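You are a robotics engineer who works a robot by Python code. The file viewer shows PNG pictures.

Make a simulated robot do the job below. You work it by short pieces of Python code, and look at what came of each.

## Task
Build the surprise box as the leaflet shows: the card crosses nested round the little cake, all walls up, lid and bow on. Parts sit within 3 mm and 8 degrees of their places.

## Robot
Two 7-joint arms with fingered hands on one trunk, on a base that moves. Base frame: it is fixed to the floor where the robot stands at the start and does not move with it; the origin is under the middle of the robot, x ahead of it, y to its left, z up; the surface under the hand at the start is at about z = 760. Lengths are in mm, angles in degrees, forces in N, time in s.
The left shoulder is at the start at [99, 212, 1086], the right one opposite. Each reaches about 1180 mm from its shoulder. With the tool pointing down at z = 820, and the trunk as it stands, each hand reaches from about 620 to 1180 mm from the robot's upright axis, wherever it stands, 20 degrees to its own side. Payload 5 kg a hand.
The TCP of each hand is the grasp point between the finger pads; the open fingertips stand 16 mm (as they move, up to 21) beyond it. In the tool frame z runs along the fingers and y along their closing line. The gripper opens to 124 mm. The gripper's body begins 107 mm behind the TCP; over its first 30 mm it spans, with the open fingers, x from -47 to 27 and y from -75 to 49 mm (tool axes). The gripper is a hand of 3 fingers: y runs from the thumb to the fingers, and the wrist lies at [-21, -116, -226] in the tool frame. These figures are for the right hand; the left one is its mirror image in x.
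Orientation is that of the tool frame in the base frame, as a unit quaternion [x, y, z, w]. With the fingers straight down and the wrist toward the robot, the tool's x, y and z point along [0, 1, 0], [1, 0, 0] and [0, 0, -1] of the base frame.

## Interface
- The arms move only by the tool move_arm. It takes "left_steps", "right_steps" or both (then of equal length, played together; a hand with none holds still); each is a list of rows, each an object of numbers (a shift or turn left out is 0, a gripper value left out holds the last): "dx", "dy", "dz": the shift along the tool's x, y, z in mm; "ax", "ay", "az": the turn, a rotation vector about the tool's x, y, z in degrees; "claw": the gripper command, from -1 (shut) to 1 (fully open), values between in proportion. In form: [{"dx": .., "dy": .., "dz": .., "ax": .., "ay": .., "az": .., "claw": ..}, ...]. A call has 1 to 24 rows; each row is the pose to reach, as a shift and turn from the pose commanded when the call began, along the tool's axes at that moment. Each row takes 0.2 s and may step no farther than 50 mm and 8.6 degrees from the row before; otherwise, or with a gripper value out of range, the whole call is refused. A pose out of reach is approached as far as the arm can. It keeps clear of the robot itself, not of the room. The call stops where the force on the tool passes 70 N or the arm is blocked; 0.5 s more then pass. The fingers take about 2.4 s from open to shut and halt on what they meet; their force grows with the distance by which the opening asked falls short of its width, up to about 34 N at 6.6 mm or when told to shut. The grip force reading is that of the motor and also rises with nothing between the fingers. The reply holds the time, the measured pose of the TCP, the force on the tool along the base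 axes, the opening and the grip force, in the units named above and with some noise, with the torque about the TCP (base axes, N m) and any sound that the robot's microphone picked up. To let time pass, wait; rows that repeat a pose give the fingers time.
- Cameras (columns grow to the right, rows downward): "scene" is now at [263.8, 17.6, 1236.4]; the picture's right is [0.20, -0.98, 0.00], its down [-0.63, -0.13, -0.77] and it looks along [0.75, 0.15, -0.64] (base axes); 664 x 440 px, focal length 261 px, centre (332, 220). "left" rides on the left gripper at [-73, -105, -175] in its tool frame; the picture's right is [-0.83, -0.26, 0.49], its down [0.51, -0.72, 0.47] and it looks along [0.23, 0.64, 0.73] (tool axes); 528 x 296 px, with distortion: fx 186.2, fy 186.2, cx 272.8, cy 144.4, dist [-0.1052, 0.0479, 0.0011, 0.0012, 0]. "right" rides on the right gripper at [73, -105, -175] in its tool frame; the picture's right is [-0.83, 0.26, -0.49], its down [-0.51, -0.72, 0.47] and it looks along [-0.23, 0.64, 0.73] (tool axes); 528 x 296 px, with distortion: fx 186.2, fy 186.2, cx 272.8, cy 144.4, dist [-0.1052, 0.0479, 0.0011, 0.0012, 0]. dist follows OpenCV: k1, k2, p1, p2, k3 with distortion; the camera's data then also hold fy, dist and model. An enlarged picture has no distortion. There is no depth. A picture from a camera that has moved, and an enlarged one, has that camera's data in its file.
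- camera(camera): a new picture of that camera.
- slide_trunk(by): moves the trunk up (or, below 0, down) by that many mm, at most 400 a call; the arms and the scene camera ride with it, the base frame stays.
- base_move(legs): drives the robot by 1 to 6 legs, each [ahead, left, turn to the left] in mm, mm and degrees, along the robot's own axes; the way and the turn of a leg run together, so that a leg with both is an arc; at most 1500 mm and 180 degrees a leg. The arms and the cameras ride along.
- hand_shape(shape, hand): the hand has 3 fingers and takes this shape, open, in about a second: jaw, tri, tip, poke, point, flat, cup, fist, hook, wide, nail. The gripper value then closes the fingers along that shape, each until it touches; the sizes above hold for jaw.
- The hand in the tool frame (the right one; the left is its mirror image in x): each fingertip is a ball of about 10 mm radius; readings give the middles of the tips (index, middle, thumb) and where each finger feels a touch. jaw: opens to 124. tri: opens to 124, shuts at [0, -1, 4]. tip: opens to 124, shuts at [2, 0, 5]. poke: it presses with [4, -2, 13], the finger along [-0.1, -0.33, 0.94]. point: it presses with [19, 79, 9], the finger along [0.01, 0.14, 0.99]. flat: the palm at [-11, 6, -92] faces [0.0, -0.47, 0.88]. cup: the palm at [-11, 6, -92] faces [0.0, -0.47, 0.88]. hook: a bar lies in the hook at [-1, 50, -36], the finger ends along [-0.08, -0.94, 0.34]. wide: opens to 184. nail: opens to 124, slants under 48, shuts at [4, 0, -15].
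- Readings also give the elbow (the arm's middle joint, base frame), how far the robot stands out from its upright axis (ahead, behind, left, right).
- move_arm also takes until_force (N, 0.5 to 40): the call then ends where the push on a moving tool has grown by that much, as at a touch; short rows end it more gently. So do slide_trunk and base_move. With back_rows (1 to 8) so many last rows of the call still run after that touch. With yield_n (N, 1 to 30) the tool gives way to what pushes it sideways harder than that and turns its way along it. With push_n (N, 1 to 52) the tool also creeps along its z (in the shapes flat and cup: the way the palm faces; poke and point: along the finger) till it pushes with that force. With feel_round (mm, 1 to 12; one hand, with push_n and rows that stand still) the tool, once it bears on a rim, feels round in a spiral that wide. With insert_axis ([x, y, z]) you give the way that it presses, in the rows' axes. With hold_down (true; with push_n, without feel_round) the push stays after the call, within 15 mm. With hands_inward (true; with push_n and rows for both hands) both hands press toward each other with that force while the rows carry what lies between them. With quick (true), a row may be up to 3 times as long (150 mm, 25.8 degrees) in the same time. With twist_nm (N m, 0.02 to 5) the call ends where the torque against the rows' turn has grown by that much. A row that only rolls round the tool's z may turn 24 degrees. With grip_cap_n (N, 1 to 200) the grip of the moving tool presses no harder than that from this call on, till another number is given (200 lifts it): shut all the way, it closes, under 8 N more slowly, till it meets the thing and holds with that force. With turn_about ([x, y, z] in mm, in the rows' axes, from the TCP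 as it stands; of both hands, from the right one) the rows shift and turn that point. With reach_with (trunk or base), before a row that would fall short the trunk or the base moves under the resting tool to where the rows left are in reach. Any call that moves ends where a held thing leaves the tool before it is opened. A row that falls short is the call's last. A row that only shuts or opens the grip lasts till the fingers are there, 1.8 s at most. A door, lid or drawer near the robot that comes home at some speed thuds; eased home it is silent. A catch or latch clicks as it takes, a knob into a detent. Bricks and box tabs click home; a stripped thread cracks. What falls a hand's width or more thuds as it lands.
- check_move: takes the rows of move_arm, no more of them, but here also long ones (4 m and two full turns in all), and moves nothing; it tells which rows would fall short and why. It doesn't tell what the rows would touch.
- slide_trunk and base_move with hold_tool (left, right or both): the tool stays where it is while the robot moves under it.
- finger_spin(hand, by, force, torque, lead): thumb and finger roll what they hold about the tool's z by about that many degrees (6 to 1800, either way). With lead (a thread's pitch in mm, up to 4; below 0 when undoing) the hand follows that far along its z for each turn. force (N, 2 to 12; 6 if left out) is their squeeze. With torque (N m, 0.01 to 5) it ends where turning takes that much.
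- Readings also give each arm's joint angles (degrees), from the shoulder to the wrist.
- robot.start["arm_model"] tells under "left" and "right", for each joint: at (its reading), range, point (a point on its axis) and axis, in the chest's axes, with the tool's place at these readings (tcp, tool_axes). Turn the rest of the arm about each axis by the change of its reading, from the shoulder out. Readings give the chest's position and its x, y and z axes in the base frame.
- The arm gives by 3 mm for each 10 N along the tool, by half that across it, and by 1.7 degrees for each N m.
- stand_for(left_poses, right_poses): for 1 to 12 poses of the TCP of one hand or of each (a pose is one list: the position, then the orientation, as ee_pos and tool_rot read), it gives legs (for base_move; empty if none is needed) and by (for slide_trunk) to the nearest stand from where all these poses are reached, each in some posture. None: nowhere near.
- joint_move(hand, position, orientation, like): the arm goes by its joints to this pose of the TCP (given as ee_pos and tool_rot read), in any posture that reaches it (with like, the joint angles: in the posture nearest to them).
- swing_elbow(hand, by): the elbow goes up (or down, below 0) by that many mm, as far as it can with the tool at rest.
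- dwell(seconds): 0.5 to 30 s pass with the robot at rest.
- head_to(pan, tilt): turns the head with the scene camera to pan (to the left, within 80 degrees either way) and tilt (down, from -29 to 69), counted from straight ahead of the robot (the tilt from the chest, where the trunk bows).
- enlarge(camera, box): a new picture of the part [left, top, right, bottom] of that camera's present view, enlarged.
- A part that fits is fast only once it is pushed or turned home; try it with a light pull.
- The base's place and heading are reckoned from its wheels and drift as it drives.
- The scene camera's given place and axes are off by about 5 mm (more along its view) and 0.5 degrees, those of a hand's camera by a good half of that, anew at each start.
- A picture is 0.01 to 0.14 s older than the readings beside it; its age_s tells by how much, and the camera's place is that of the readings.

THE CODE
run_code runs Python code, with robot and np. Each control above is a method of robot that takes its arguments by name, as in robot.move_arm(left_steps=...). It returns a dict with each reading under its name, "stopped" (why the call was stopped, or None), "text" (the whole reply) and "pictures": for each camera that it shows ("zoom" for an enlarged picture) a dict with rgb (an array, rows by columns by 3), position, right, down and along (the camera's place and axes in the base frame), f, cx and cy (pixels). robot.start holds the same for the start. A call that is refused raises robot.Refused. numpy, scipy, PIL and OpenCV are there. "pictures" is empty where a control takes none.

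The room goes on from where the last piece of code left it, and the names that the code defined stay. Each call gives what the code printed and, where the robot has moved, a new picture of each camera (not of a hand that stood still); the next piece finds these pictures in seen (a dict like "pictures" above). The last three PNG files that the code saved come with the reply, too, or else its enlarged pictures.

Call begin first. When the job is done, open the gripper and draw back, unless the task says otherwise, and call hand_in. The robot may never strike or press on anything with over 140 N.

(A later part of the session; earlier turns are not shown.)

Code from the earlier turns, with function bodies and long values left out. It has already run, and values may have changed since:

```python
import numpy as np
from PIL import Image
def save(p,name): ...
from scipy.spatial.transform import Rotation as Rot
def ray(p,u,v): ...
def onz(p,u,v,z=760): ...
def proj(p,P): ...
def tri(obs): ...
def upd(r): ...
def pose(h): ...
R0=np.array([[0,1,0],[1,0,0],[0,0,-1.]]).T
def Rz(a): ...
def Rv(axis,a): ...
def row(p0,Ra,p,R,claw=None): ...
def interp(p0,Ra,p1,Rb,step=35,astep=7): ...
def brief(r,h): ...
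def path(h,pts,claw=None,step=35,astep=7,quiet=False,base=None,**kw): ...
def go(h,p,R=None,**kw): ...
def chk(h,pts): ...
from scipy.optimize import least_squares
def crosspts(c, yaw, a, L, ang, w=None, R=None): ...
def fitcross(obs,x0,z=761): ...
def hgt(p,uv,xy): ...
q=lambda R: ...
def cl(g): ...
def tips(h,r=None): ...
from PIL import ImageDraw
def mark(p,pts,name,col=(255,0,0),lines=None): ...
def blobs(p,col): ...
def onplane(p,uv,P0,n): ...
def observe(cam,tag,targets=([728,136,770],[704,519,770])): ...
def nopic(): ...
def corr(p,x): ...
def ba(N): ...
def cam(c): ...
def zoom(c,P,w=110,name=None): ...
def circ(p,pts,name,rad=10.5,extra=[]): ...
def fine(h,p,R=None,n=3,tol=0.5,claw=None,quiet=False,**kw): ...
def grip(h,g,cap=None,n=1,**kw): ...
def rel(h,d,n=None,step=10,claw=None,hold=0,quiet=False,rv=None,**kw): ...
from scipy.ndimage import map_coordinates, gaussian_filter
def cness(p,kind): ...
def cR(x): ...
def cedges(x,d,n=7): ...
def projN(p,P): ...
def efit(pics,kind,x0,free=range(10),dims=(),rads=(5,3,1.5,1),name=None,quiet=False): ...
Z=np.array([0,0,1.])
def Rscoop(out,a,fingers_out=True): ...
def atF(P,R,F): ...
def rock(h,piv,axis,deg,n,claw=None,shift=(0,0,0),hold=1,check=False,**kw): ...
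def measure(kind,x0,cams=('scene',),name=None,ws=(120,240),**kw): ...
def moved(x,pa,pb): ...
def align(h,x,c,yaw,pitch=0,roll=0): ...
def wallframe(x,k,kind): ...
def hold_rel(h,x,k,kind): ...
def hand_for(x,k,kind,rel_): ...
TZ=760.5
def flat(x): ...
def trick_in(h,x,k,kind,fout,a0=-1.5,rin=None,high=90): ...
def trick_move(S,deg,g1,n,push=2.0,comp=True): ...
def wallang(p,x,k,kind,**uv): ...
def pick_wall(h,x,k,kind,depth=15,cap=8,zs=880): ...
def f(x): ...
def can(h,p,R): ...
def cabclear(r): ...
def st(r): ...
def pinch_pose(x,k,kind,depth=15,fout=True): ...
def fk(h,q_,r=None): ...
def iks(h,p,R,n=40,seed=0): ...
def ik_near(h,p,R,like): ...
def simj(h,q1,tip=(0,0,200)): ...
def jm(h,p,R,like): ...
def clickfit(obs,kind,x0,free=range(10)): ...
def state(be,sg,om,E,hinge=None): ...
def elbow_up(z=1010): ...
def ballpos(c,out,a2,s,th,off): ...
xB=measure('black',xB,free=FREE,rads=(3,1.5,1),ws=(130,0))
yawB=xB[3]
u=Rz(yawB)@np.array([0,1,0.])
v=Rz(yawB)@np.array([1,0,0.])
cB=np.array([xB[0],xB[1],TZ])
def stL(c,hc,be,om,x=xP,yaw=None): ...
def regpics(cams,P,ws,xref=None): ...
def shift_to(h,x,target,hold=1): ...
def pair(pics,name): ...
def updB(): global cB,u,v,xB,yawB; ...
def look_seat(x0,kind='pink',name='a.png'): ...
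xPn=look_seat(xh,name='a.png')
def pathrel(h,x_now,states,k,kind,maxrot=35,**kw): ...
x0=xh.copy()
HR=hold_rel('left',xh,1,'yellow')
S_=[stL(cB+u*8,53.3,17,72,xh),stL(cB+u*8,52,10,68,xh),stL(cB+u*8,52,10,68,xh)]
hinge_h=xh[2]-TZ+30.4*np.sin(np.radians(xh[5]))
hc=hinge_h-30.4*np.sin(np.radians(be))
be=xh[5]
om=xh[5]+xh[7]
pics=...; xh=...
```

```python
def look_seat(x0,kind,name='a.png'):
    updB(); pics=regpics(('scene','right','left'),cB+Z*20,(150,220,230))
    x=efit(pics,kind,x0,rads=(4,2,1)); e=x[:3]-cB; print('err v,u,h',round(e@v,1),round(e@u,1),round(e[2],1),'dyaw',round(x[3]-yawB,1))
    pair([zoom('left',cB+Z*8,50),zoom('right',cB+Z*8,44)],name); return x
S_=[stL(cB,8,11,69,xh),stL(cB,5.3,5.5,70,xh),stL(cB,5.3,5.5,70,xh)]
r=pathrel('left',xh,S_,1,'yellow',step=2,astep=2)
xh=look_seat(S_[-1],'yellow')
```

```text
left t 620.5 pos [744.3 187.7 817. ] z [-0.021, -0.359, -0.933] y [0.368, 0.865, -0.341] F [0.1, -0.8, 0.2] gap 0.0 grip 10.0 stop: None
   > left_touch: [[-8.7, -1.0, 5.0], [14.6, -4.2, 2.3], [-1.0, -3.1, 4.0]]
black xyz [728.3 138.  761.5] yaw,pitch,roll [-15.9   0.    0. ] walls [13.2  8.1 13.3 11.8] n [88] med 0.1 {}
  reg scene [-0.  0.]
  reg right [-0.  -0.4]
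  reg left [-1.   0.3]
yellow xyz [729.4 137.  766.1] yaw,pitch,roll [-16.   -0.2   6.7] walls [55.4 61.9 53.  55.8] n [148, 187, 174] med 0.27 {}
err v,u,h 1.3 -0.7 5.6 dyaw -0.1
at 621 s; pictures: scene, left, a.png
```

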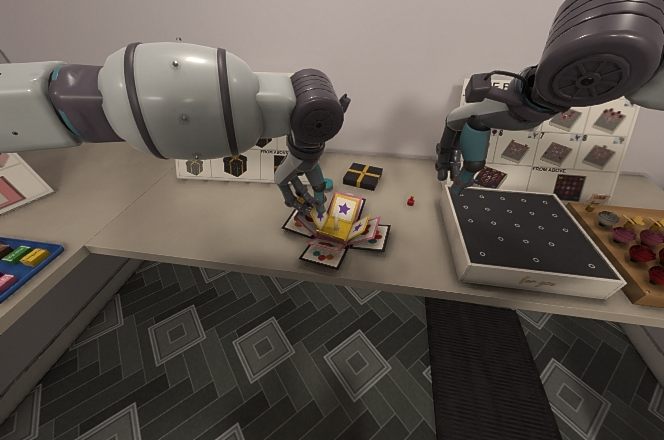

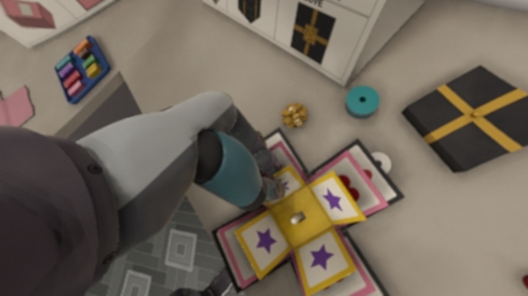

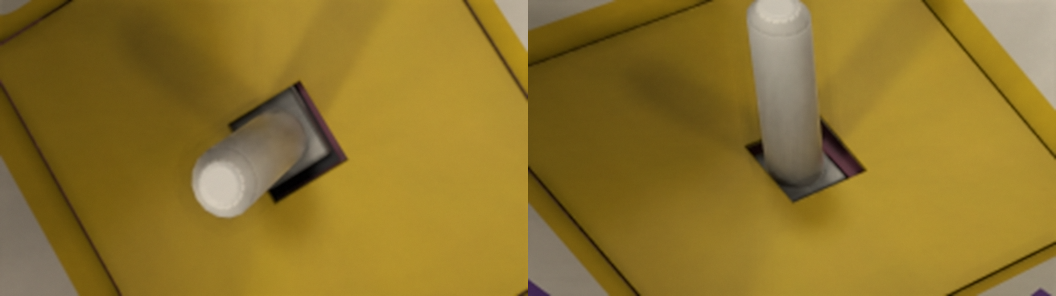

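```python
S_=[stL(cB+v*0.3,4.6,4.5,70,xh),stL(cB+v*0.3,2.3,-0.5,70,xh),stL(cB+v*0.3,2.3,-0.5,70,xh)]
r=pathrel('left',xh,S_,1,'yellow',step=1.5,astep=2)
xh=look_seat(S_[-1],'yellow')
```

```text
left t 622.1 pos [742.9 189.3 812. ] z [-0.024, -0.334, -0.942] y [0.367, 0.874, -0.32] F [0.7, 0.3, 0.0] gap 0.0 grip 10.1 stop: None
   > left_touch: [[-9.0, -0.5, 5.0], [14.1, -4.1, 2.0], [0.0, -2.8, 3.8]]
black xyz [728.3 138.  761.5] yaw,pitch,roll [-15.9   0.    0. ] walls [13.3  8.2 13.2 11.8] n [85] med 0.09 {}
  reg scene [-0.  0.]
  reg right [-0.1 -0.4]
  reg left [-0.6  0.9]
yellow xyz [728.2 138.2 763. ] yaw,pitch,roll [-15.8  -0.1   0.6] walls [55.  68.4 52.9 55.6] n [147, 186, 178] med 0.3 {}
err v,u,h -0.1 0.2 2.5 dyaw 0.1
at 622 s; pictures: scene, left, a.png
```

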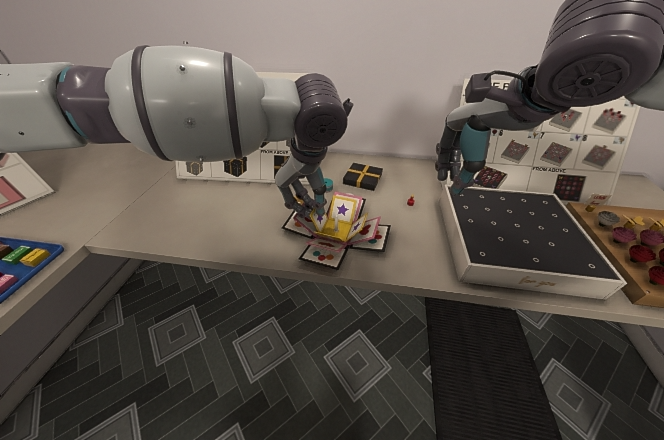

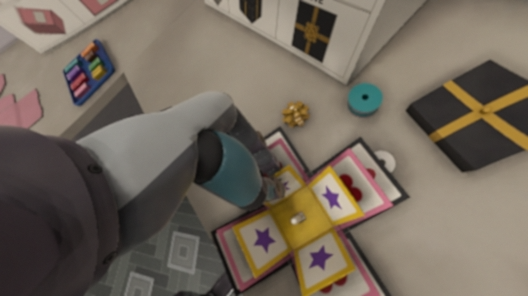

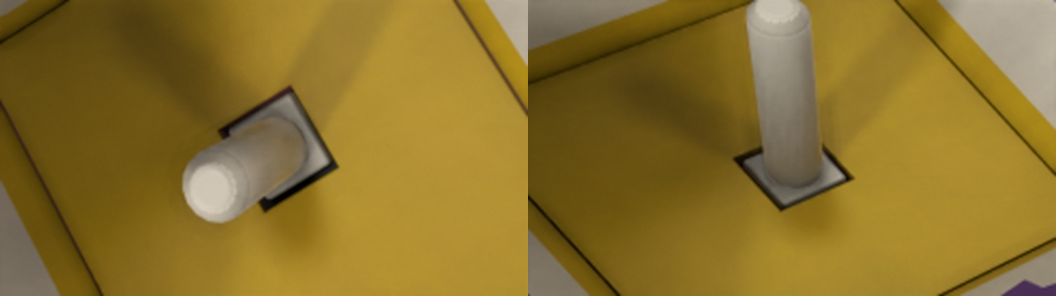

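```python
r=grip('left',10,cap=200)
o,W=wallframe(xh,1,'yellow'); r=rel('left',W[:,0]*35,step=5); r=rel('left',u*60+Z*50,step=15)
r=go('left',[700,380,960],Rz(20)@R0,step=25,astep=6); print(r['left_elbow'],r['left_joint angles'])
updB(); pics=regpics(('scene','right','left'),cB+Z*20,(150,220,200))
xYn=efit(pics,'yellow',xh,rads=(4,2,1)); xPn=efit(pics,'pink',xPn,free=[0,1,3,6,7,8,9],rads=(8,4,2,1)); pair(pics,'a.png')
```

```text
left t 623.5 pos [742.7 189.2 811.9] z [-0.024, -0.334, -0.942] y [0.367, 0.874, -0.32] F [0.2, -0.1, -0.5] gap 11.0 grip 0.0 stop: None
left t 625.5 pos [747.3 203.6 846.3] z [-0.024, -0.334, -0.942] y [0.367, 0.874, -0.32] F [-0.5, -0.3, 0.9] gap 10.5 grip 0.0 stop: None
left t 627.3 pos [761.7 259.1 895.1] z [-0.024, -0.334, -0.942] y [0.367, 0.874, -0.32] F [-0.4, 0.0, 1.3] gap 10.5 grip 0.2 stop: None
left t 629.6 pos [699.6 379.5 959.1] z [0.002, -0.004, -1.0] y [0.941, 0.339, 0.001] F [0.0, 0.1, 0.6] gap 10.5 grip 0.0 stop: None
[350.9, 738.8, 1151.5] [-30.3, 118.5, 81.3, 124.7, 68.1, -87.9, 82.8]
black xyz [728.2 137.9 761.5] yaw,pitch,roll [-15.9   0.    0. ] walls [12.9  8.  13.1 11.8] n [87] med 0.08 {}
  reg scene [-0.  0.]
  reg right [-0.  -0.5]
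  reg left [ 0.6 -1.7]
yellow xyz [728.2 137.7 762.6] yaw,pitch,roll [-15.8  -0.4   0.1] walls [55.9 69.1 52.9 55.8] n [168, 195, 152] med 0.28 {}
pink xyz [727.5 137.2 762.4] yaw,pitch,roll [-16.2  -0.3   0.2] walls [32.7 31.3 35.7 36.7] n [142, 139, 72] med 0.26 {}
at 630 s; pictures: scene, left, a.png
```

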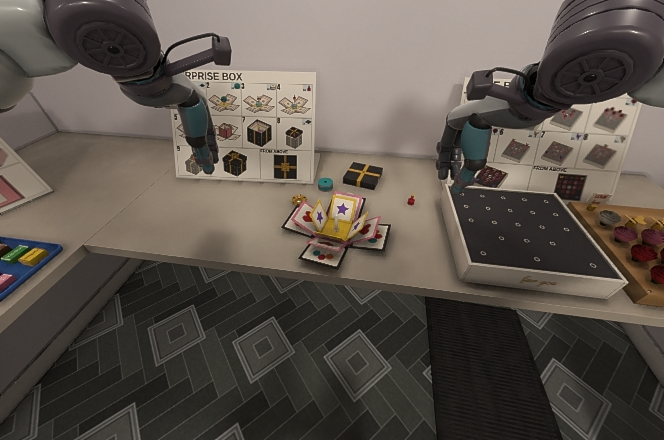

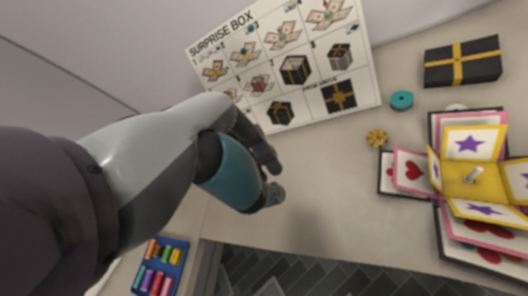

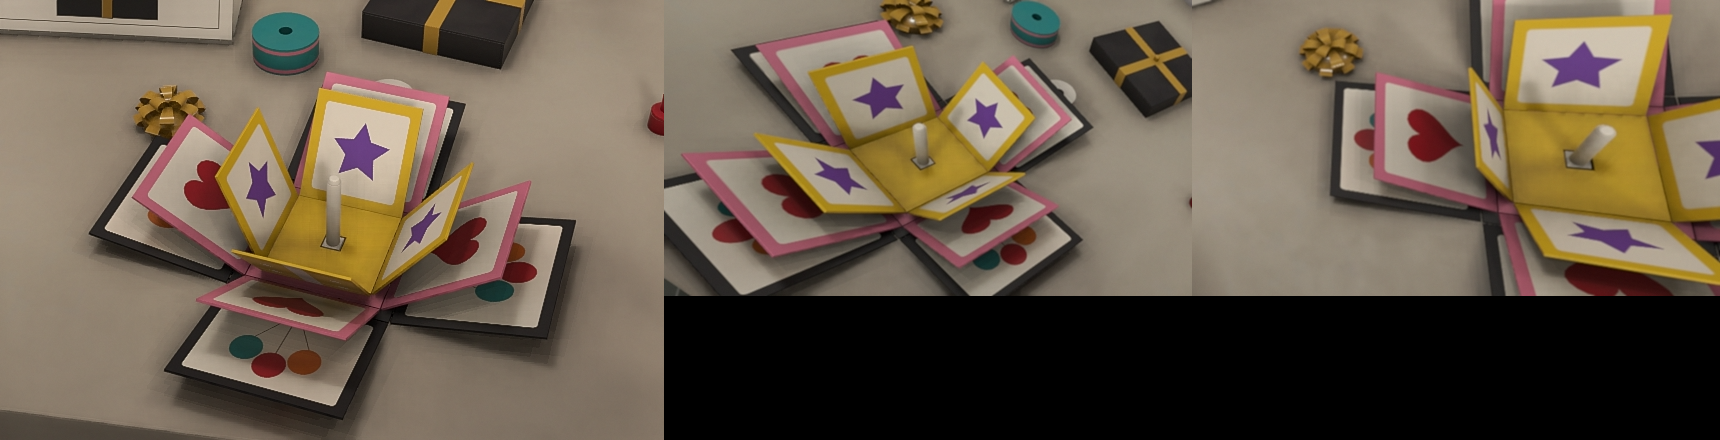

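```python
r=go('right',[860,-40,900],Rz(-20)@R0,step=25,astep=6,quiet=True); st(r)
r=go('left',[830,330,900],Rz(10)@R0,step=25,astep=6,quiet=True); print(r['left_elbow'])
upd(robot.dwell(seconds=0.5))
zr=zoom('right',[880,130,770],150); zl=zoom('left',[870,170,770],150); zs=zoom('scene',[890,130,770],80)
save(zs,'a.png'); save(zr,'b.png'); save(zl,'c.png')
```

```text
None [478.9, -376.1, 1135.1] 458 [139.8, 41.1, -98.5, 100.5, 62.6, -81.1, 81.6]
[437.3, 674.3, 1146.6]
at 634 s; pictures: scene, right, left, a.png, b.png, c.png
```

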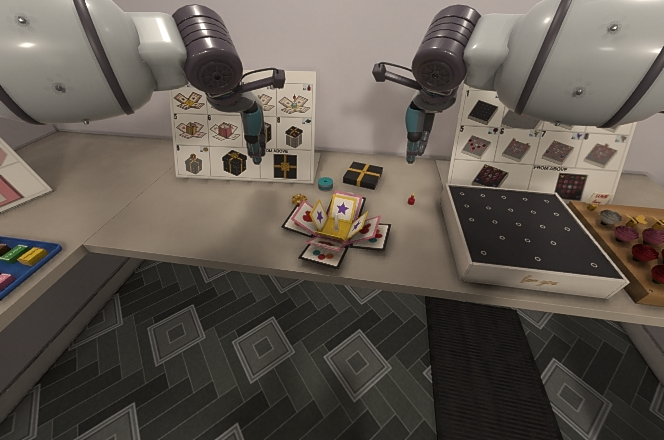

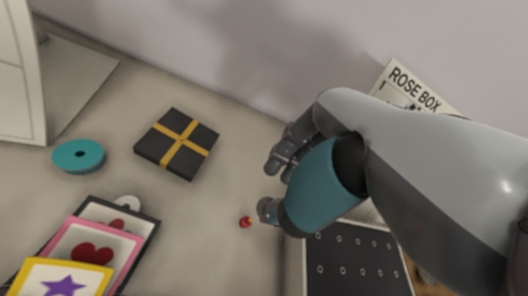

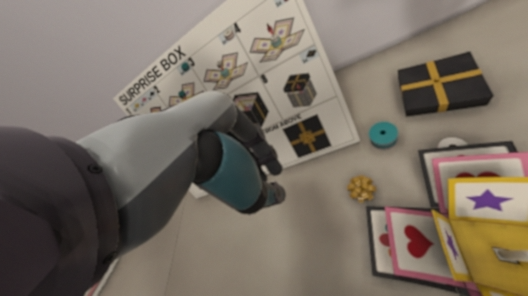

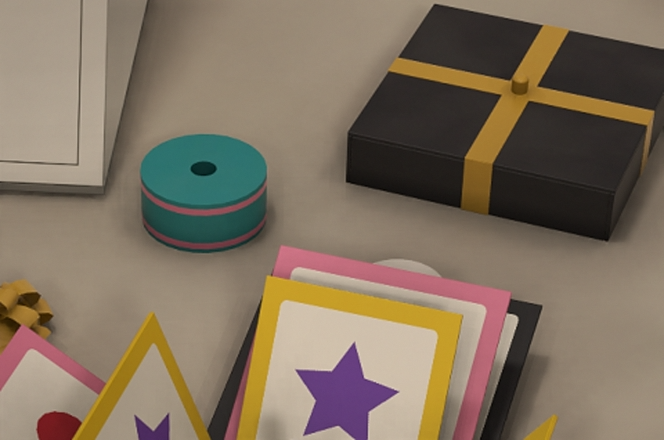

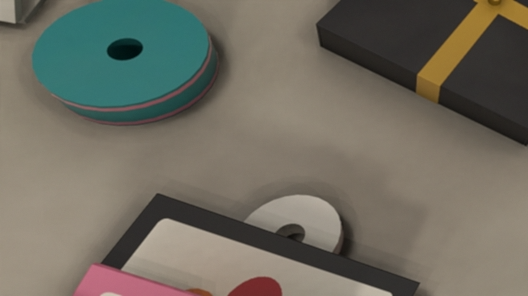

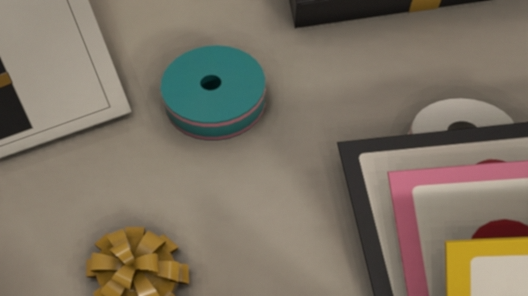

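```python
X,e=tri([(zs,203,168),(zr,125,49),(zl,211,82)]); print('teal top',X,e); teal=X
def wid(p,P,u1,u2): return abs(u2-u1)/p['f']*((P-p['position'])@p['along'])
print('dia',wid(zs,X,140,267),'hole',wid(zs,X,190,216))
print('bottom',hgt(zs,(204,252),X[:2]-np.array([20,0])))
X,e=tri([(zr,289,236),(zl,461,129)]); print('white',X,e); white=X; print(wid(zl,X,411,515),[onz(zr,*uv,X[2]) for uv in [(244,219),(305,195),(343,225)]])
zr2=zoom('right',[950,65,780],130); zl2=zoom('left',[950,65,780],130); zs2=zoom('scene',[950,65,780],60)
pair([zs2,zr2,zl2],'a.png')
zr3=zoom('right',[842,-58,775],44); zl3=zoom('left',[836,250,770],60); zs3=zoom('scene',[842,-58,775],30)
pair([zs3,zr3,zl3],'b.png')
```

```text
teal top [906.6 174.9 780.4] [0.4, 0.5, 0.4]
dia 43.91150708892414 hole 8.989757356787619
bottom [886.7 173.6 758.7]
white [848.4 107.9 776.6] [0.2, 0.2]
41.336572238299084 [array([852.9, 122.4, 776.6]), array([863. , 108. , 776.6]), array([853.5,  93.1, 776.6])]
at 634 s; pictures: a.png, b.png
```

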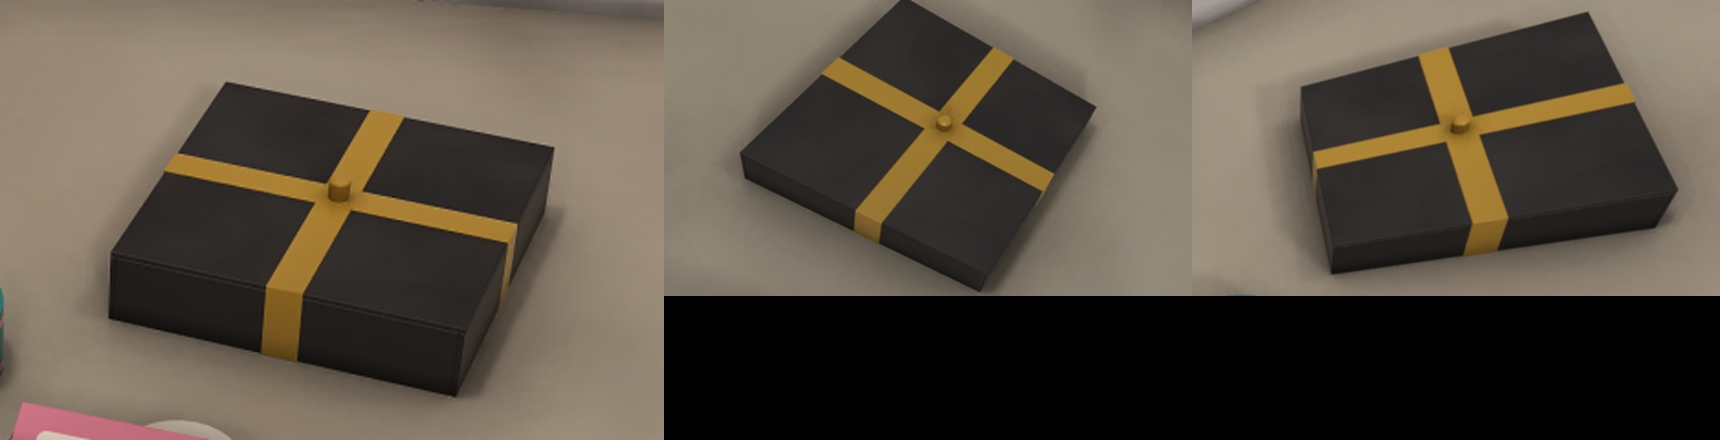

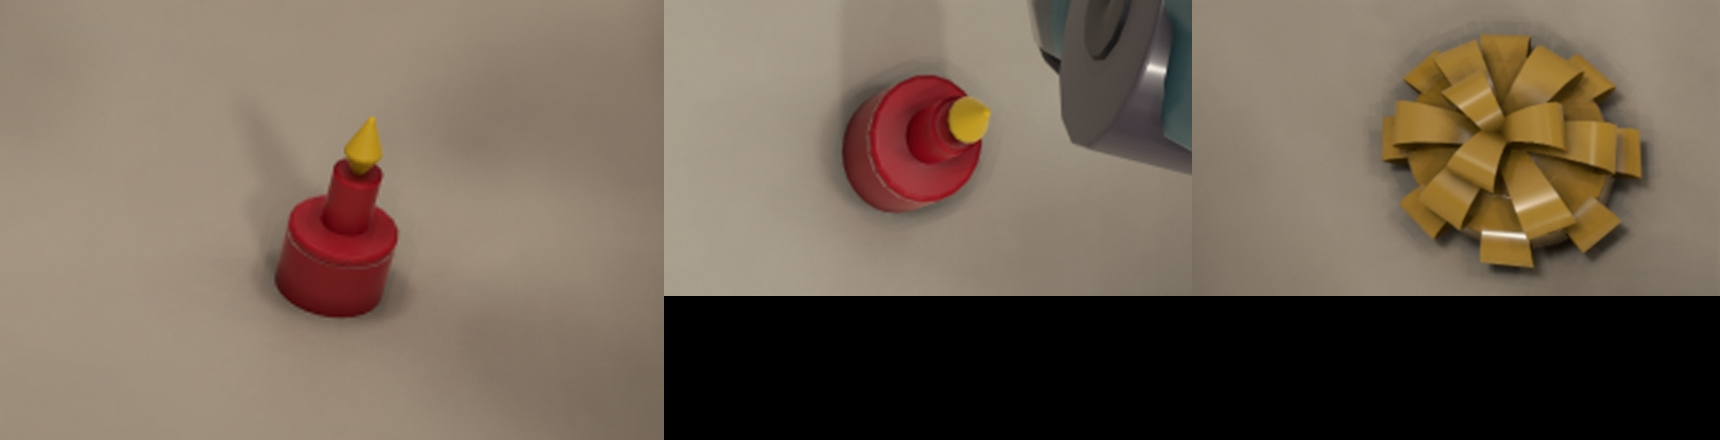

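```python
TD={'teal':dict(r=22.,h=20.,rh=4.5,s1=1.8,s2=4.5,s3=15.8),'white':dict(r=15.,h=16.,rh=4.5,s1=1.8,s2=4.5,s3=12.)}
def tness(p,kind):
    im=p['rgb'].astype(float)+1; R,G,B=im[...,0],im[...,1],im[...,2]
    return np.clip(((G-R)/G-0.0)/0.5,0,1)*np.clip((G-25)/30,0,1)
def tR(x): return Rot.from_rotvec(np.radians([x[3],x[4],0])).as_matrix()
def tedges(x,d,campos):
    M=tR(x); c=x[:3]; e=M.T@(campos-c); a0=np.arctan2(e[1],e[0]); E=[]; n=M[:,2]
    rad=lambda a:M@np.array([np.cos(a),np.sin(a),0]); tan=lambda a:M@np.array([-np.sin(a),np.cos(a),0])
    for a in a0+np.radians(np.linspace(100,260,17)): E.append((c+d['r']*rad(a),tan(a),rad(a)))
    for a in a0+np.radians(np.arange(0,360,30)): E.append((c+d['rh']*rad(a),tan(a),-rad(a)))
    for a in a0+np.radians(np.linspace(-65,65,12)):
        E+=[(c+d['r']*rad(a)-n*d['s1'],tan(a),-n),(c+d['r']*rad(a)-n*d['s2'],tan(a),n),(c+d['r']*rad(a)-n*d['s3'],tan(a),-n)]
    for a in (a0+np.radians(88),a0-np.radians(88)):
        for t in (7,9,11,13): E.append((c+d['r']*rad(a)-n*t,n,rad(a)))
    return np.array(E)
def tfit(pics,kind,x0,free=range(5),dims=(),rads=(4,2,1),name=None):
    x=np.array(x0,float); d=dict(TD[kind]); free=list(free); C=[tness(p,kind) for p in pics]
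    for rad in rads:
        M=[]
        for p,c in zip(pics,C):
            E=tedges(x,d,p['position']); uv=projN(p,E[:,0]); t=projN(p,E[:,0]+E[:,1])-uv; o=projN(p,E[:,0]+E[:,2])-uv
            nn=np.stack([-t[:,1],t[:,0]],1); nn/=np.linalg.norm(nn,axis=1)[:,None]; nn*=np.sign((nn*o).sum(1))[:,None]
            sc=p['f']/((x[:3]-p['position'])@p['along']); ss=np.arange(-rad*sc-1,rad*sc+1.01,0.5); S=uv[:,None]+ss[None,:,None]*nn[:,None]
            V=map_coordinates(c,[S[...,1],S[...,0]],order=1,cval=np.nan); idx=[];tg=[]
            for i in range(len(E)):
                j=np.where((V[i,:-1]>=.5)&(V[i,1:]<.5))[0]
                if len(j)==0: continue
                s_=ss[j]+0.5*(V[i,j]-.5)/(V[i,j]-V[i,j+1]); s_=s_[np.argmin(abs(s_))]; idx.append(i); tg.append(uv[i]+nn[i]*s_)
            if idx: M.append((p,np.array(idx),np.array(tg),nn[idx],sc))
        def f(y):
            xx=x.copy(); xx[free]=y[:len(free)]; dd=dict(d); dd.update({k:y[len(free)+i] for i,k in enumerate(dims)})
            return np.concatenate([((projN(p,tedges(xx,dd,p['position'])[idx,0])-tg)*nn).sum(1)/sc for p,idx,tg,nn,sc in M]+[(y[:len(free)]-np.array(x0)[free])*0.03])
        s=least_squares(f,np.concatenate([x[free],[d[k] for k in dims]]),loss='cauchy',f_scale=max(0.3,rad/4))
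        x[free]=s.x[:len(free)]; d.update({k:s.x[len(free)+i] for i,k in enumerate(dims)})
    print(kind,'top',x[:3],'tilt',x[3:],'bottom',x[:3]-tR(x)[:,2]*d['h'],'n',[len(m[1]) for m in M],'med',np.median(abs(s.fun)).round(2),{k:round(float(d[k]),2) for k in dims})
    if name:
        out=[]
        for p in pics:
            im=Image.fromarray(p['rgb']); dr=ImageDraw.Draw(im)
            for u_,v_ in projN(p,tedges(x,d,p['position'])[:,0]): dr.ellipse([u_-1,v_-1,u_+1,v_+1],fill=(255,255,0))
            out.append({'rgb':np.array(im)})
        pair(out,name)
    return x,d
xt,d_=tfit([zs],'teal',list(teal)+[0,0],free=[0,1],dims=('r','rh','s1','s2','s3')); TD['teal']=d_
xt,_=tfit([zs,zr,zl],'teal',xt)
r=go('left',[690,370,960],Rz(10)@R0,step=25,astep=6,quiet=True)
r=go('right',[880,60,900],Rz(-20)@R0,step=25,quiet=True)
r=upd(robot.hand_shape(shape='tip',hand='right')); r=grip('right',62,cap=200,n=2); print(r['right_fingertips'])
RT=Rz(-20)@R0
r=go('right',[teal[0],teal[1],860],RT,step=20); r=fine('right',[teal[0],teal[1],812],RT,n=2); st(r)
zr=zoom('right',teal,110); zs=zoom('scene',teal+Z*20,80); xt2,_=tfit([zr],'teal',xt,free=[0,1]); circ(zr,tips('right')[[0,2]],'a.png'); save(zs,'b.png')
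```

```text
teal top [906.  174.8 780.4] tilt [0. 0.] bottom [906.  174.8 760.4] n [66] med 0.05 {'r': 21.55, 'rh': 4.0, 's1': 1.92, 's2': 5.25, 's3': 15.9}
teal top [906.9 175.  779.9] tilt [-0.1 -0.3] bottom [907.  175.  759.9] n [66, 65, 66] med 0.22 {}
right t 640.8 pos [881.5  61.1 898.8] z [0.001, -0.004, -1.0] y [0.939, -0.344, 0.002] F [0.1, -0.5, 0.5] gap 61.3 grip 0.1 stop: None
[[0.0, 40.4, 5.3], [-12.5, -4.2, -56.0], [0.2, -41.5, 3.3]]
right t 642.8 pos [908.8 175.5 857.8] z [0.001, -0.004, -1.0] y [0.939, -0.344, 0.002] F [-0.5, -0.5, -0.3] gap 61.7 grip 0.1 stop: None
right t 644.7 pos [905.5 174.6 812.5] z [0.003, -0.005, -1.0] y [0.939, -0.343, 0.005] F [-0.4, -0.3, 0.4] gap 61.7 grip 0.0 stop: None
None [575.8, -187.7, 1094.1] 655 [134.7, 16.2, -100.7, 83.2, 59.8, -81.3, 91.3]
teal top [906.4 175.5 779.9] tilt [-0.1 -0.3] bottom [906.5 175.5 759.9] n [69] med 0.25 {}
at 645 s; pictures: scene, right, left, a.png, b.png
```

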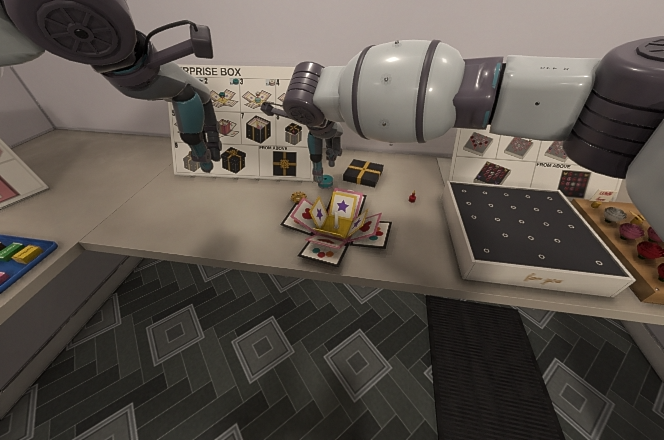

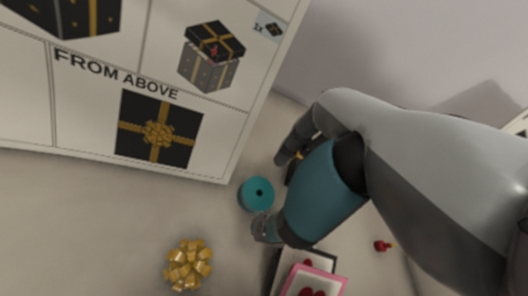

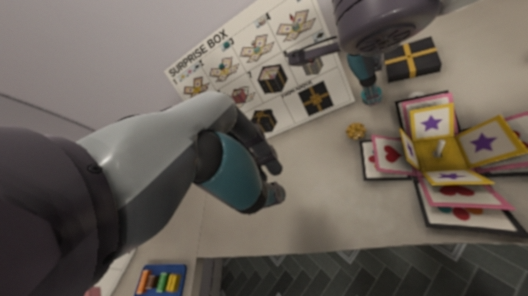

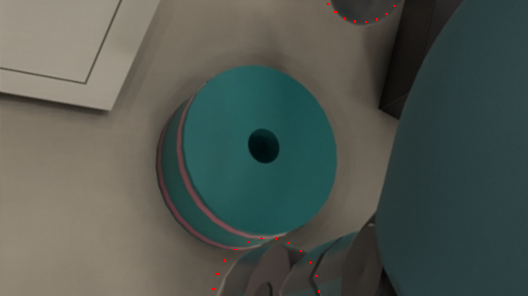

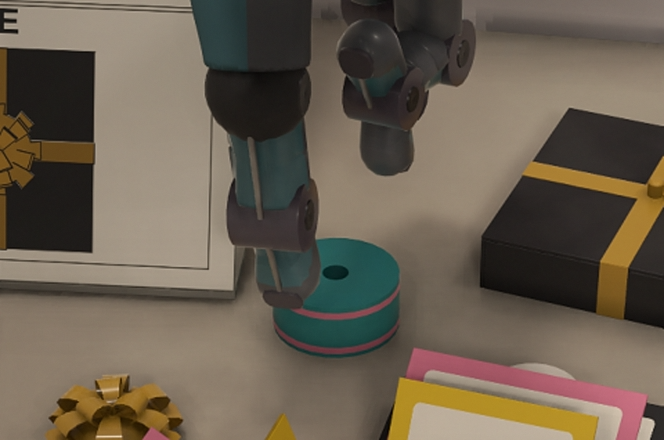

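```python
r=go('right',[906.5,175.3,790],RT,step=6,until_force=3,quiet=True); r=fine('right',[906.5,175.3,779.5],RT,n=2,until_force=3); print(tips('right')[[0,2]])
r=grip('right',30,cap=6,n=4); print(r['right_fingertips'])
r=rel('right',Z*25,step=5,hold=1)
x0=xt.copy(); x0[2]+=25
zr=zoom('right',x0[:3],110); zs=zoom('scene',x0[:3],70); zl=zoom('left',x0[:3],80)
xt,_=tfit([zs,zr,zl],'teal',x0,name='a.png')
```

```text
right t 648.0 pos [904.7 174.8 778.8] z [0.001, -0.004, -1.0] y [0.942, -0.336, 0.002] F [0.4, -0.5, -0.1] gap 61.7 grip 0.1 stop: None
[[942.8 161.2 773.6]
 [865.7 188.9 775.4]]
right t 650.0 pos [904.5 174.9 778.8] z [0.001, -0.004, -1.0] y [0.942, -0.336, 0.002] F [0.4, -0.7, -1.3] gap 40.2 grip 6.2 stop: None
   > right_touch: [[1.6, 20.3, 5.1], -, [-1.3, -21.8, 2.8]]
[[2.2, 26.9, 3.4], [-12.9, -3.8, -69.6], [0.6, -29.9, 2.9]]
right t 651.5 pos [907.  176.8 804.1] z [0.002, -0.006, -1.0] y [0.942, -0.334, 0.004] F [0.0, 0.4, 0.3] gap 40.2 grip 5.7 stop: None
   > right_touch: [[1.6, 19.6, 5.6], -, [-1.3, -21.9, 3.1]]
teal top [906.8 176.9 805. ] tilt [-0.8 -0.5] bottom [907.  176.6 785. ] n [41, 55, 24] med 0.21 {}
at 652 s; pictures: scene, right, a.png
```

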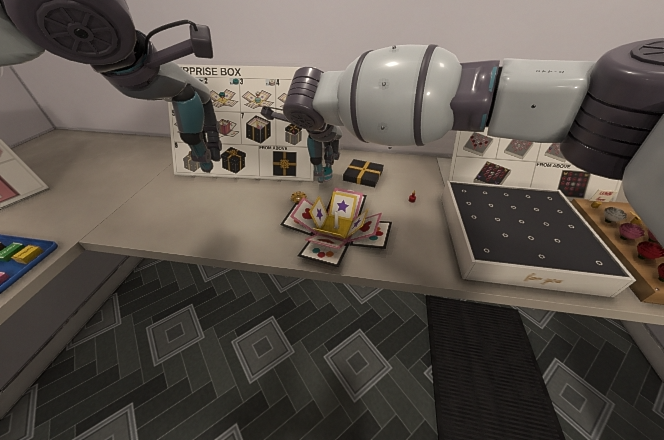

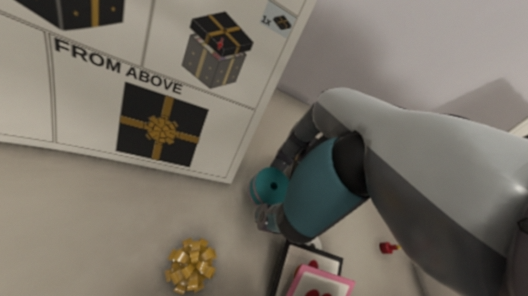

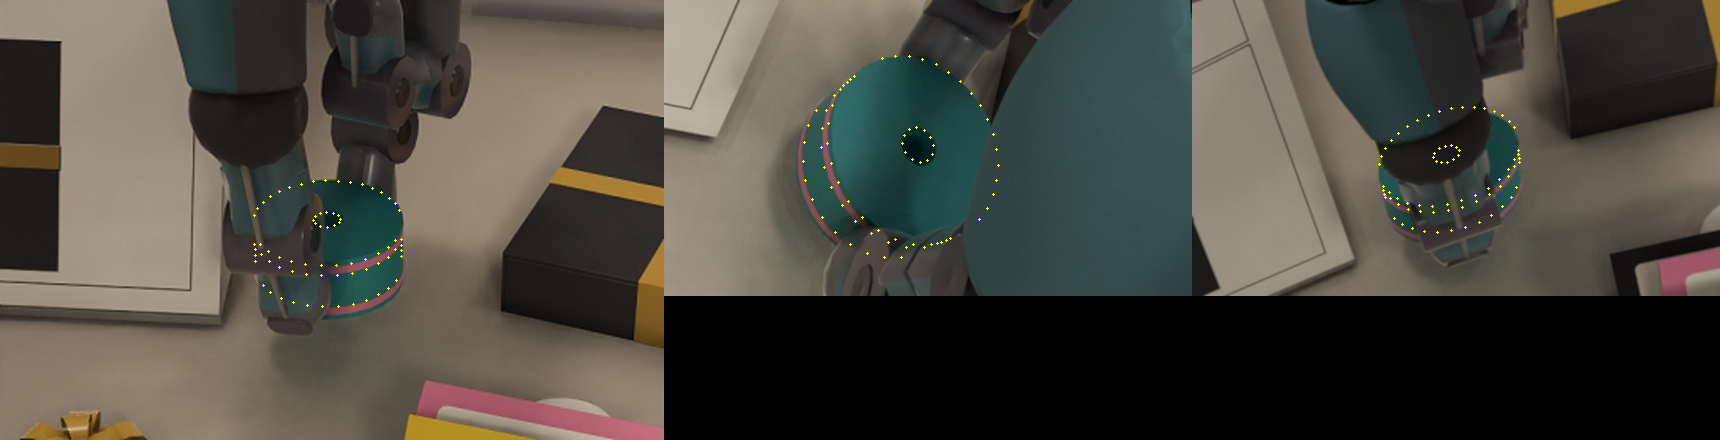

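```python
pa=pose('right'); toff=pa[1].T@(xt[:3]-pa[0]); tn=pa[1].T@tR(xt)[:,2]; print(toff,np.round(tn,3))
r=go('left',[760,405,860],R0,step=25,astep=6,quiet=True)
RC=Rz(yawB+45)@R0
r=path('right',[([895,165,870],RT),([cB[0],cB[1],870],RC)],step=15,astep=5); st(r)
r=fine('right',[cB[0],cB[1],838],RC,n=2,until_force=3)
def tpred(h):
    p,R=pose(h); n=R@tn; return np.array(list(p+R@toff)+[-np.degrees(n[1]),np.degrees(n[0])])
updB(); pics=regpics(('scene','right','left'),cB+Z*50,(150,260,220))
def subzoom(pics,cams,P,ws):
    out=[]
    for p,c_,w in zip(pics,cams,ws):
        z=dict(zoom(c_,P,w)); z['position']=p['position']; out.append(z)
    return out
x0=tpred('right'); zz=subzoom(pics,('scene','right','left'),x0[:3]-Z*12,(70,110,90))
xt,_=tfit(zz,'teal',x0,name='a.png'); print('pred',x0,'post',cB)
```

```text
[ 0.1 -0.2 -0.9] [ 0. -0. -1.]
right t 657.2 pos [726.1 135.  869.5] z [-0.0, -0.004, -1.0] y [0.874, 0.486, -0.002] F [0.3, 0.2, 1.4] gap 40.1 grip 5.9 stop: None
   > right_touch: [[2.5, 20.6, 5.2], -, [0.3, -20.8, 3.1]]
None [498.4, -359.2, 1119.5] 481 [139.1, 38.4, -96.8, 115.9, 68.0, -63.1, 55.6]
right t 659.8 pos [729.8 137.3 837.9] z [-0.003, 0.002, -1.0] y [0.873, 0.487, -0.002] F [0.3, -0.1, -0.3] gap 40.1 grip 5.9 stop: None
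   > right_touch: [[2.4, 20.2, 4.8], -, [-0.2, -20.4, 2.7]]
black xyz [728.2 138.  761.5] yaw,pitch,roll [-15.9   0.    0. ] walls [12.6  8.1 13.1 11.8] n [86] med 0.09 {}
  reg scene [-0.1 -0. ]
  reg right [-0.9  0.4]
  reg left [ 0.3 -1.2]
teal top [727.1 138.6 840. ] tilt [0.1 1.7] bottom [726.5 138.6 820. ] n [50, 54, 19] med 0.32 {}
pred [729.6 137.3 838.8   0.1  -0.4] post [728.2 138.  760.5]
at 660 s; pictures: scene, right, left, a.png
```

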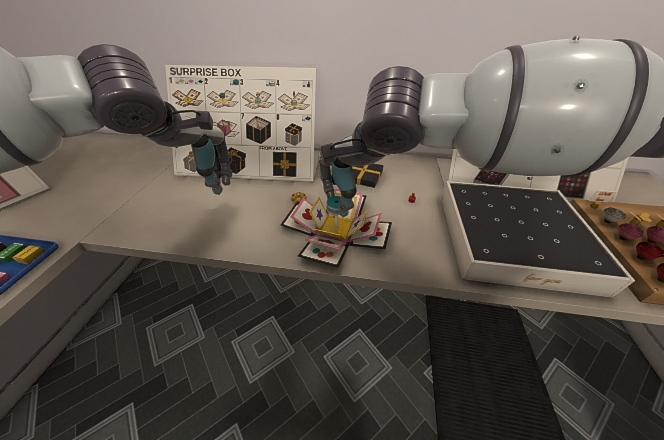

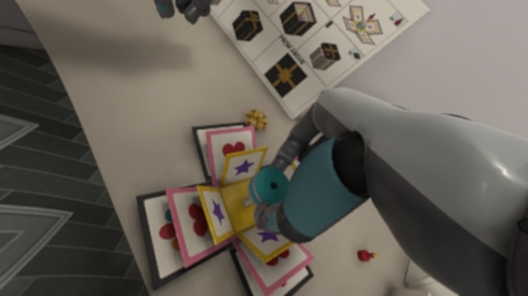

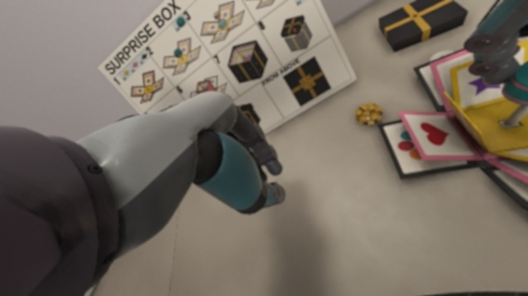

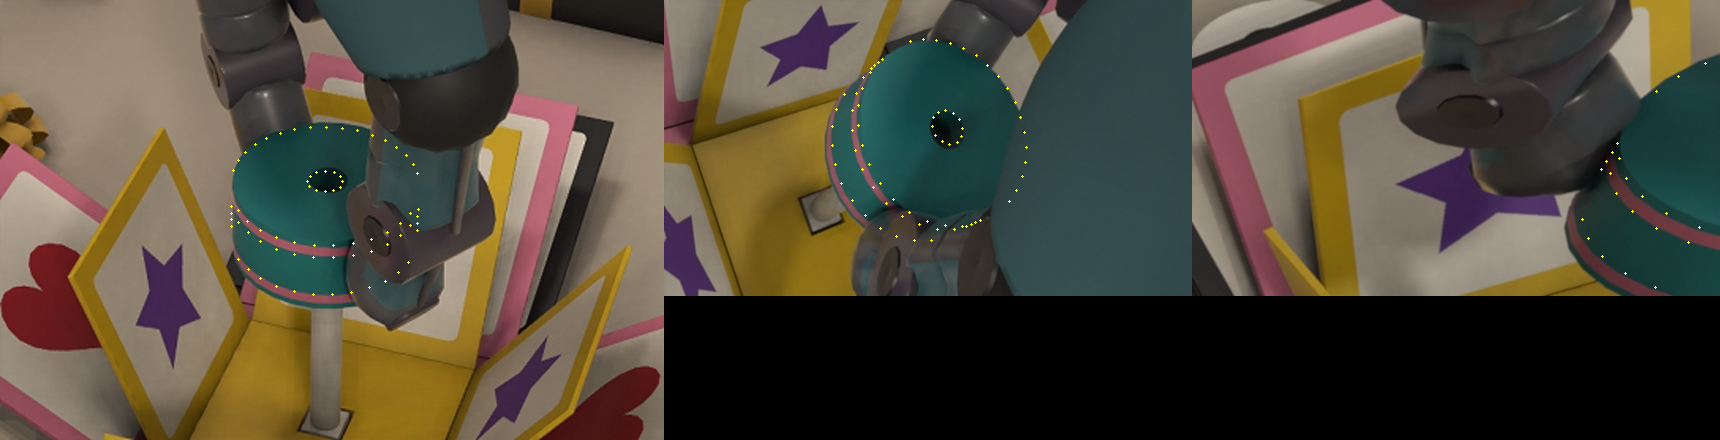

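```python
import inspect
print(pose('right'), pose('left'))
print(xt, xB, xPn, xYn)
p=cam('scene'); 
z1=zoom('scene',np.array([728,138,800]),150,'a.png')
z2=zoom('right',np.array([728,138,815]),120,'b.png')
z3=zoom('left',np.array([728,138,815]),120,'c.png')
```

```text
(array([729.8, 137.3, 837.9]), array([[-0.5,  0.9, -0. ],
       [ 0.9,  0.5,  0. ],
       [ 0. , -0. , -1. ]])) (array([759.9, 405.4, 857.2]), array([[-0.,  1., -0.],
       [ 1.,  0., -0.],
       [-0., -0., -1.]]))
[727.1 138.6 840.    0.1   1.7] [728.2 138.  761.5 -15.9   0.    0.   12.6   8.1  13.1  11.8] [727.5 137.2 762.4 -16.2  -0.3   0.2  32.7  31.3  35.7  36.7] [728.2 137.7 762.6 -15.8  -0.4   0.1  55.9  69.1  52.9  55.8]
at 660 s; pictures: a.png, b.png, c.png
```

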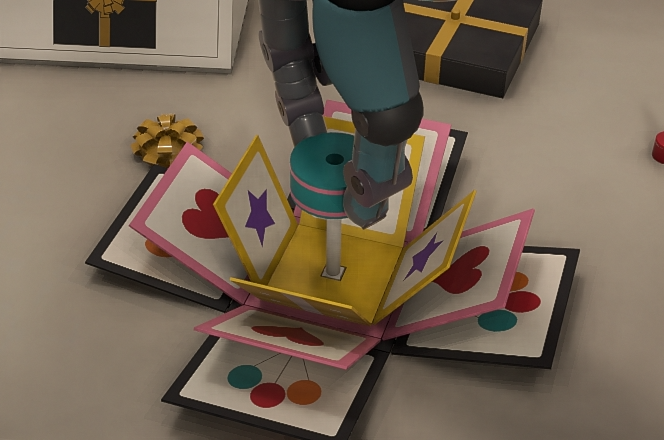

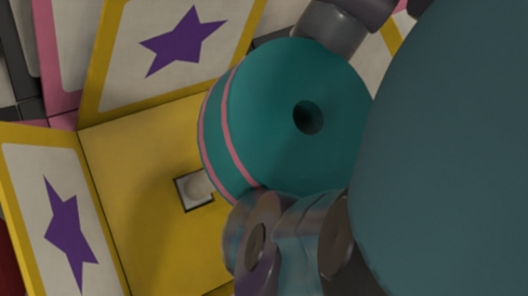

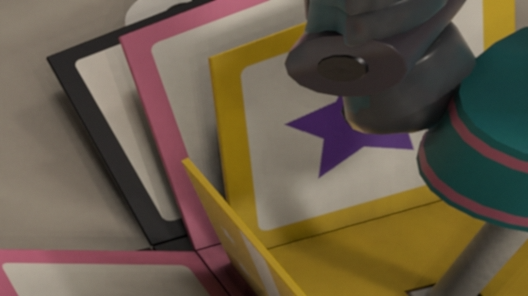

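```python
Rl=Rz(-25)@R0
print(can('left',np.array([760,375,880.]),Rl))
r=go('left',np.array([760,375,880.]),Rl)
P=np.array([728,138,800.])
cams=('scene','right','left')
pics=regpics(cams,P,(150,150,150))
zs=subzoom(pics,cams,np.array([728,138,820.]),(50,50,50))
xt,dd=tfit(zs,'teal',xt,name='a.png')
pair(pics,'b.png')
print(tpred('right'))
```

```text
every row is in reach
left t 661.2 pos [758.8 376.4 881.2] z [0.001, 0.003, -1.0] y [0.904, -0.428, -0.001] F [0.6, -0.4, -0.2] gap 10.4 grip 0.0 stop: None
   > right_touch: [[1.7, 20.1, 4.9], -, [0.2, -20.7, 3.2]]
  reg scene [-0.1  0.1]
  reg right [ 2.3 -0.6]
  reg left [-0.6 -0.3]
teal top [727.7 138.4 839.8] tilt [-1.7 -0.5] bottom [727.8 137.8 819.9] n [50, 16, 54] med 0.31 {}
[729.4 137.3 838.7   0.1  -0.4]
at 661 s; pictures: scene, left, a.png, b.png
```

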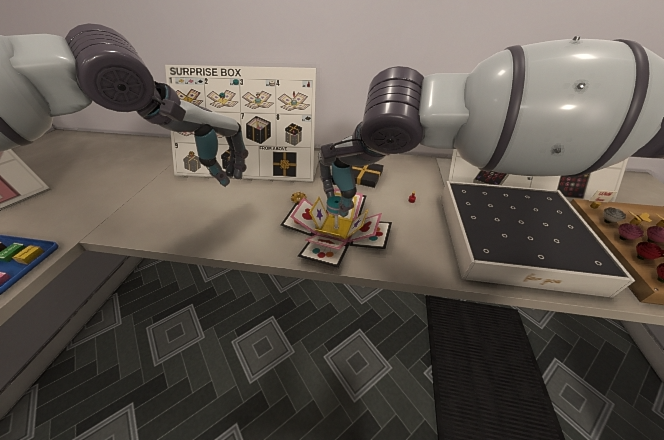

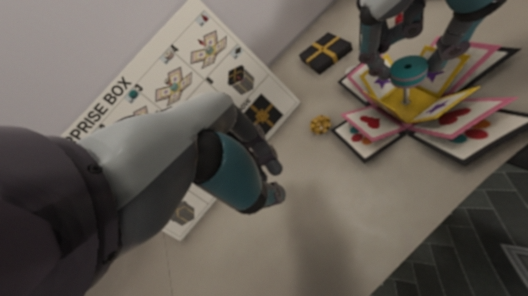

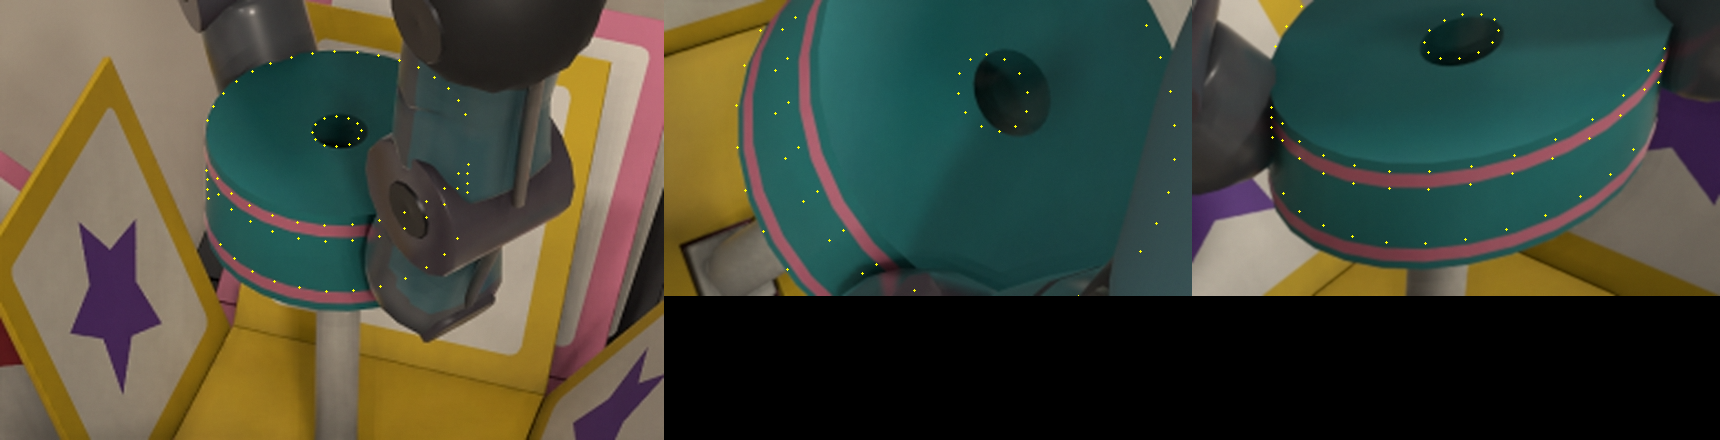

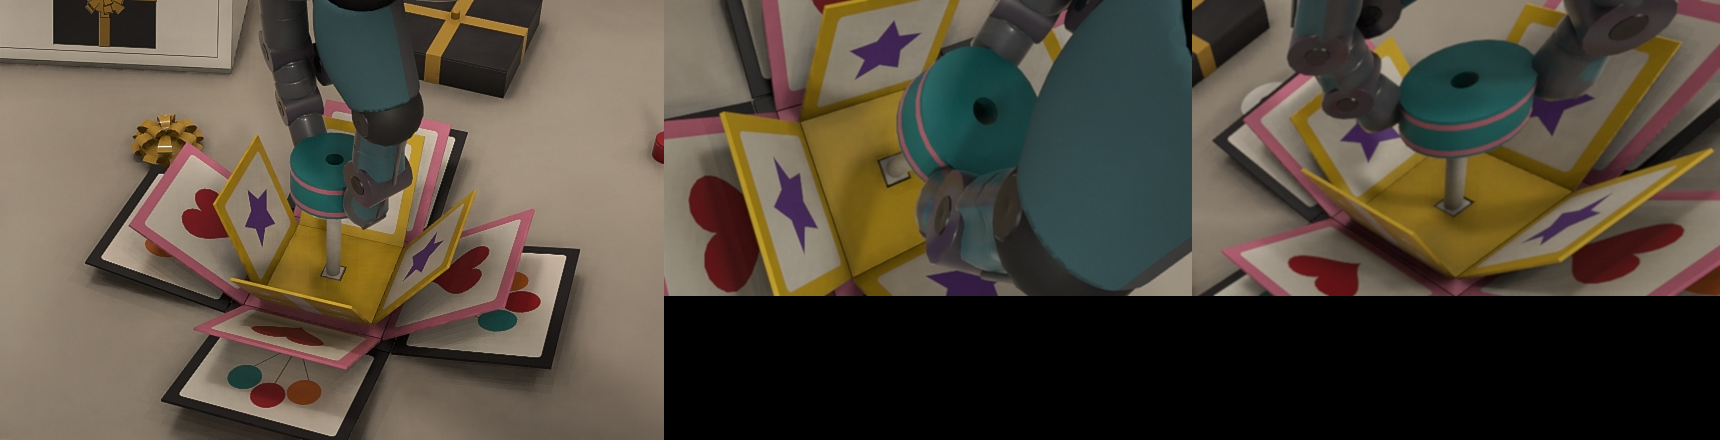

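```python
zs=subzoom(pics,cams,np.array([728,138,800.]),(70,70,70))
def drawpost(zs,name,c=None,r=3.75,zt=809.5,xt_=None):
    c=cB if c is None else c
    out=[]
    for p in zs:
        im=Image.fromarray(p['rgb']).resize((p['rgb'].shape[1]*3//2,p['rgb'].shape[0]*3//2),Image.LANCZOS); dr=ImageDraw.Draw(im)
        d=np.array([c[0],c[1],0])-p['position']; d[2]=0; d/=np.linalg.norm(d); s=np.cross(Z,d)
        for zz in np.arange(765,zt+35,3):
            for sg in (-1,1,0):
                if zz>zt and sg: continue
                a,b=projN(p,np.array([[c[0],c[1],zz]])+sg*r*s)[0]*1.5
                dr.ellipse([a-1,b-1,a+1,b+1],fill=(255,0,0) if sg else (0,255,0))
        out.append({'rgb':np.array(im)})
    pair(out,name)
drawpost([zs[0],zs[2]],'a.png')
print(cB)
```

```text
[728.2 138.  760.5]
at 661 s; pictures: a.png
```

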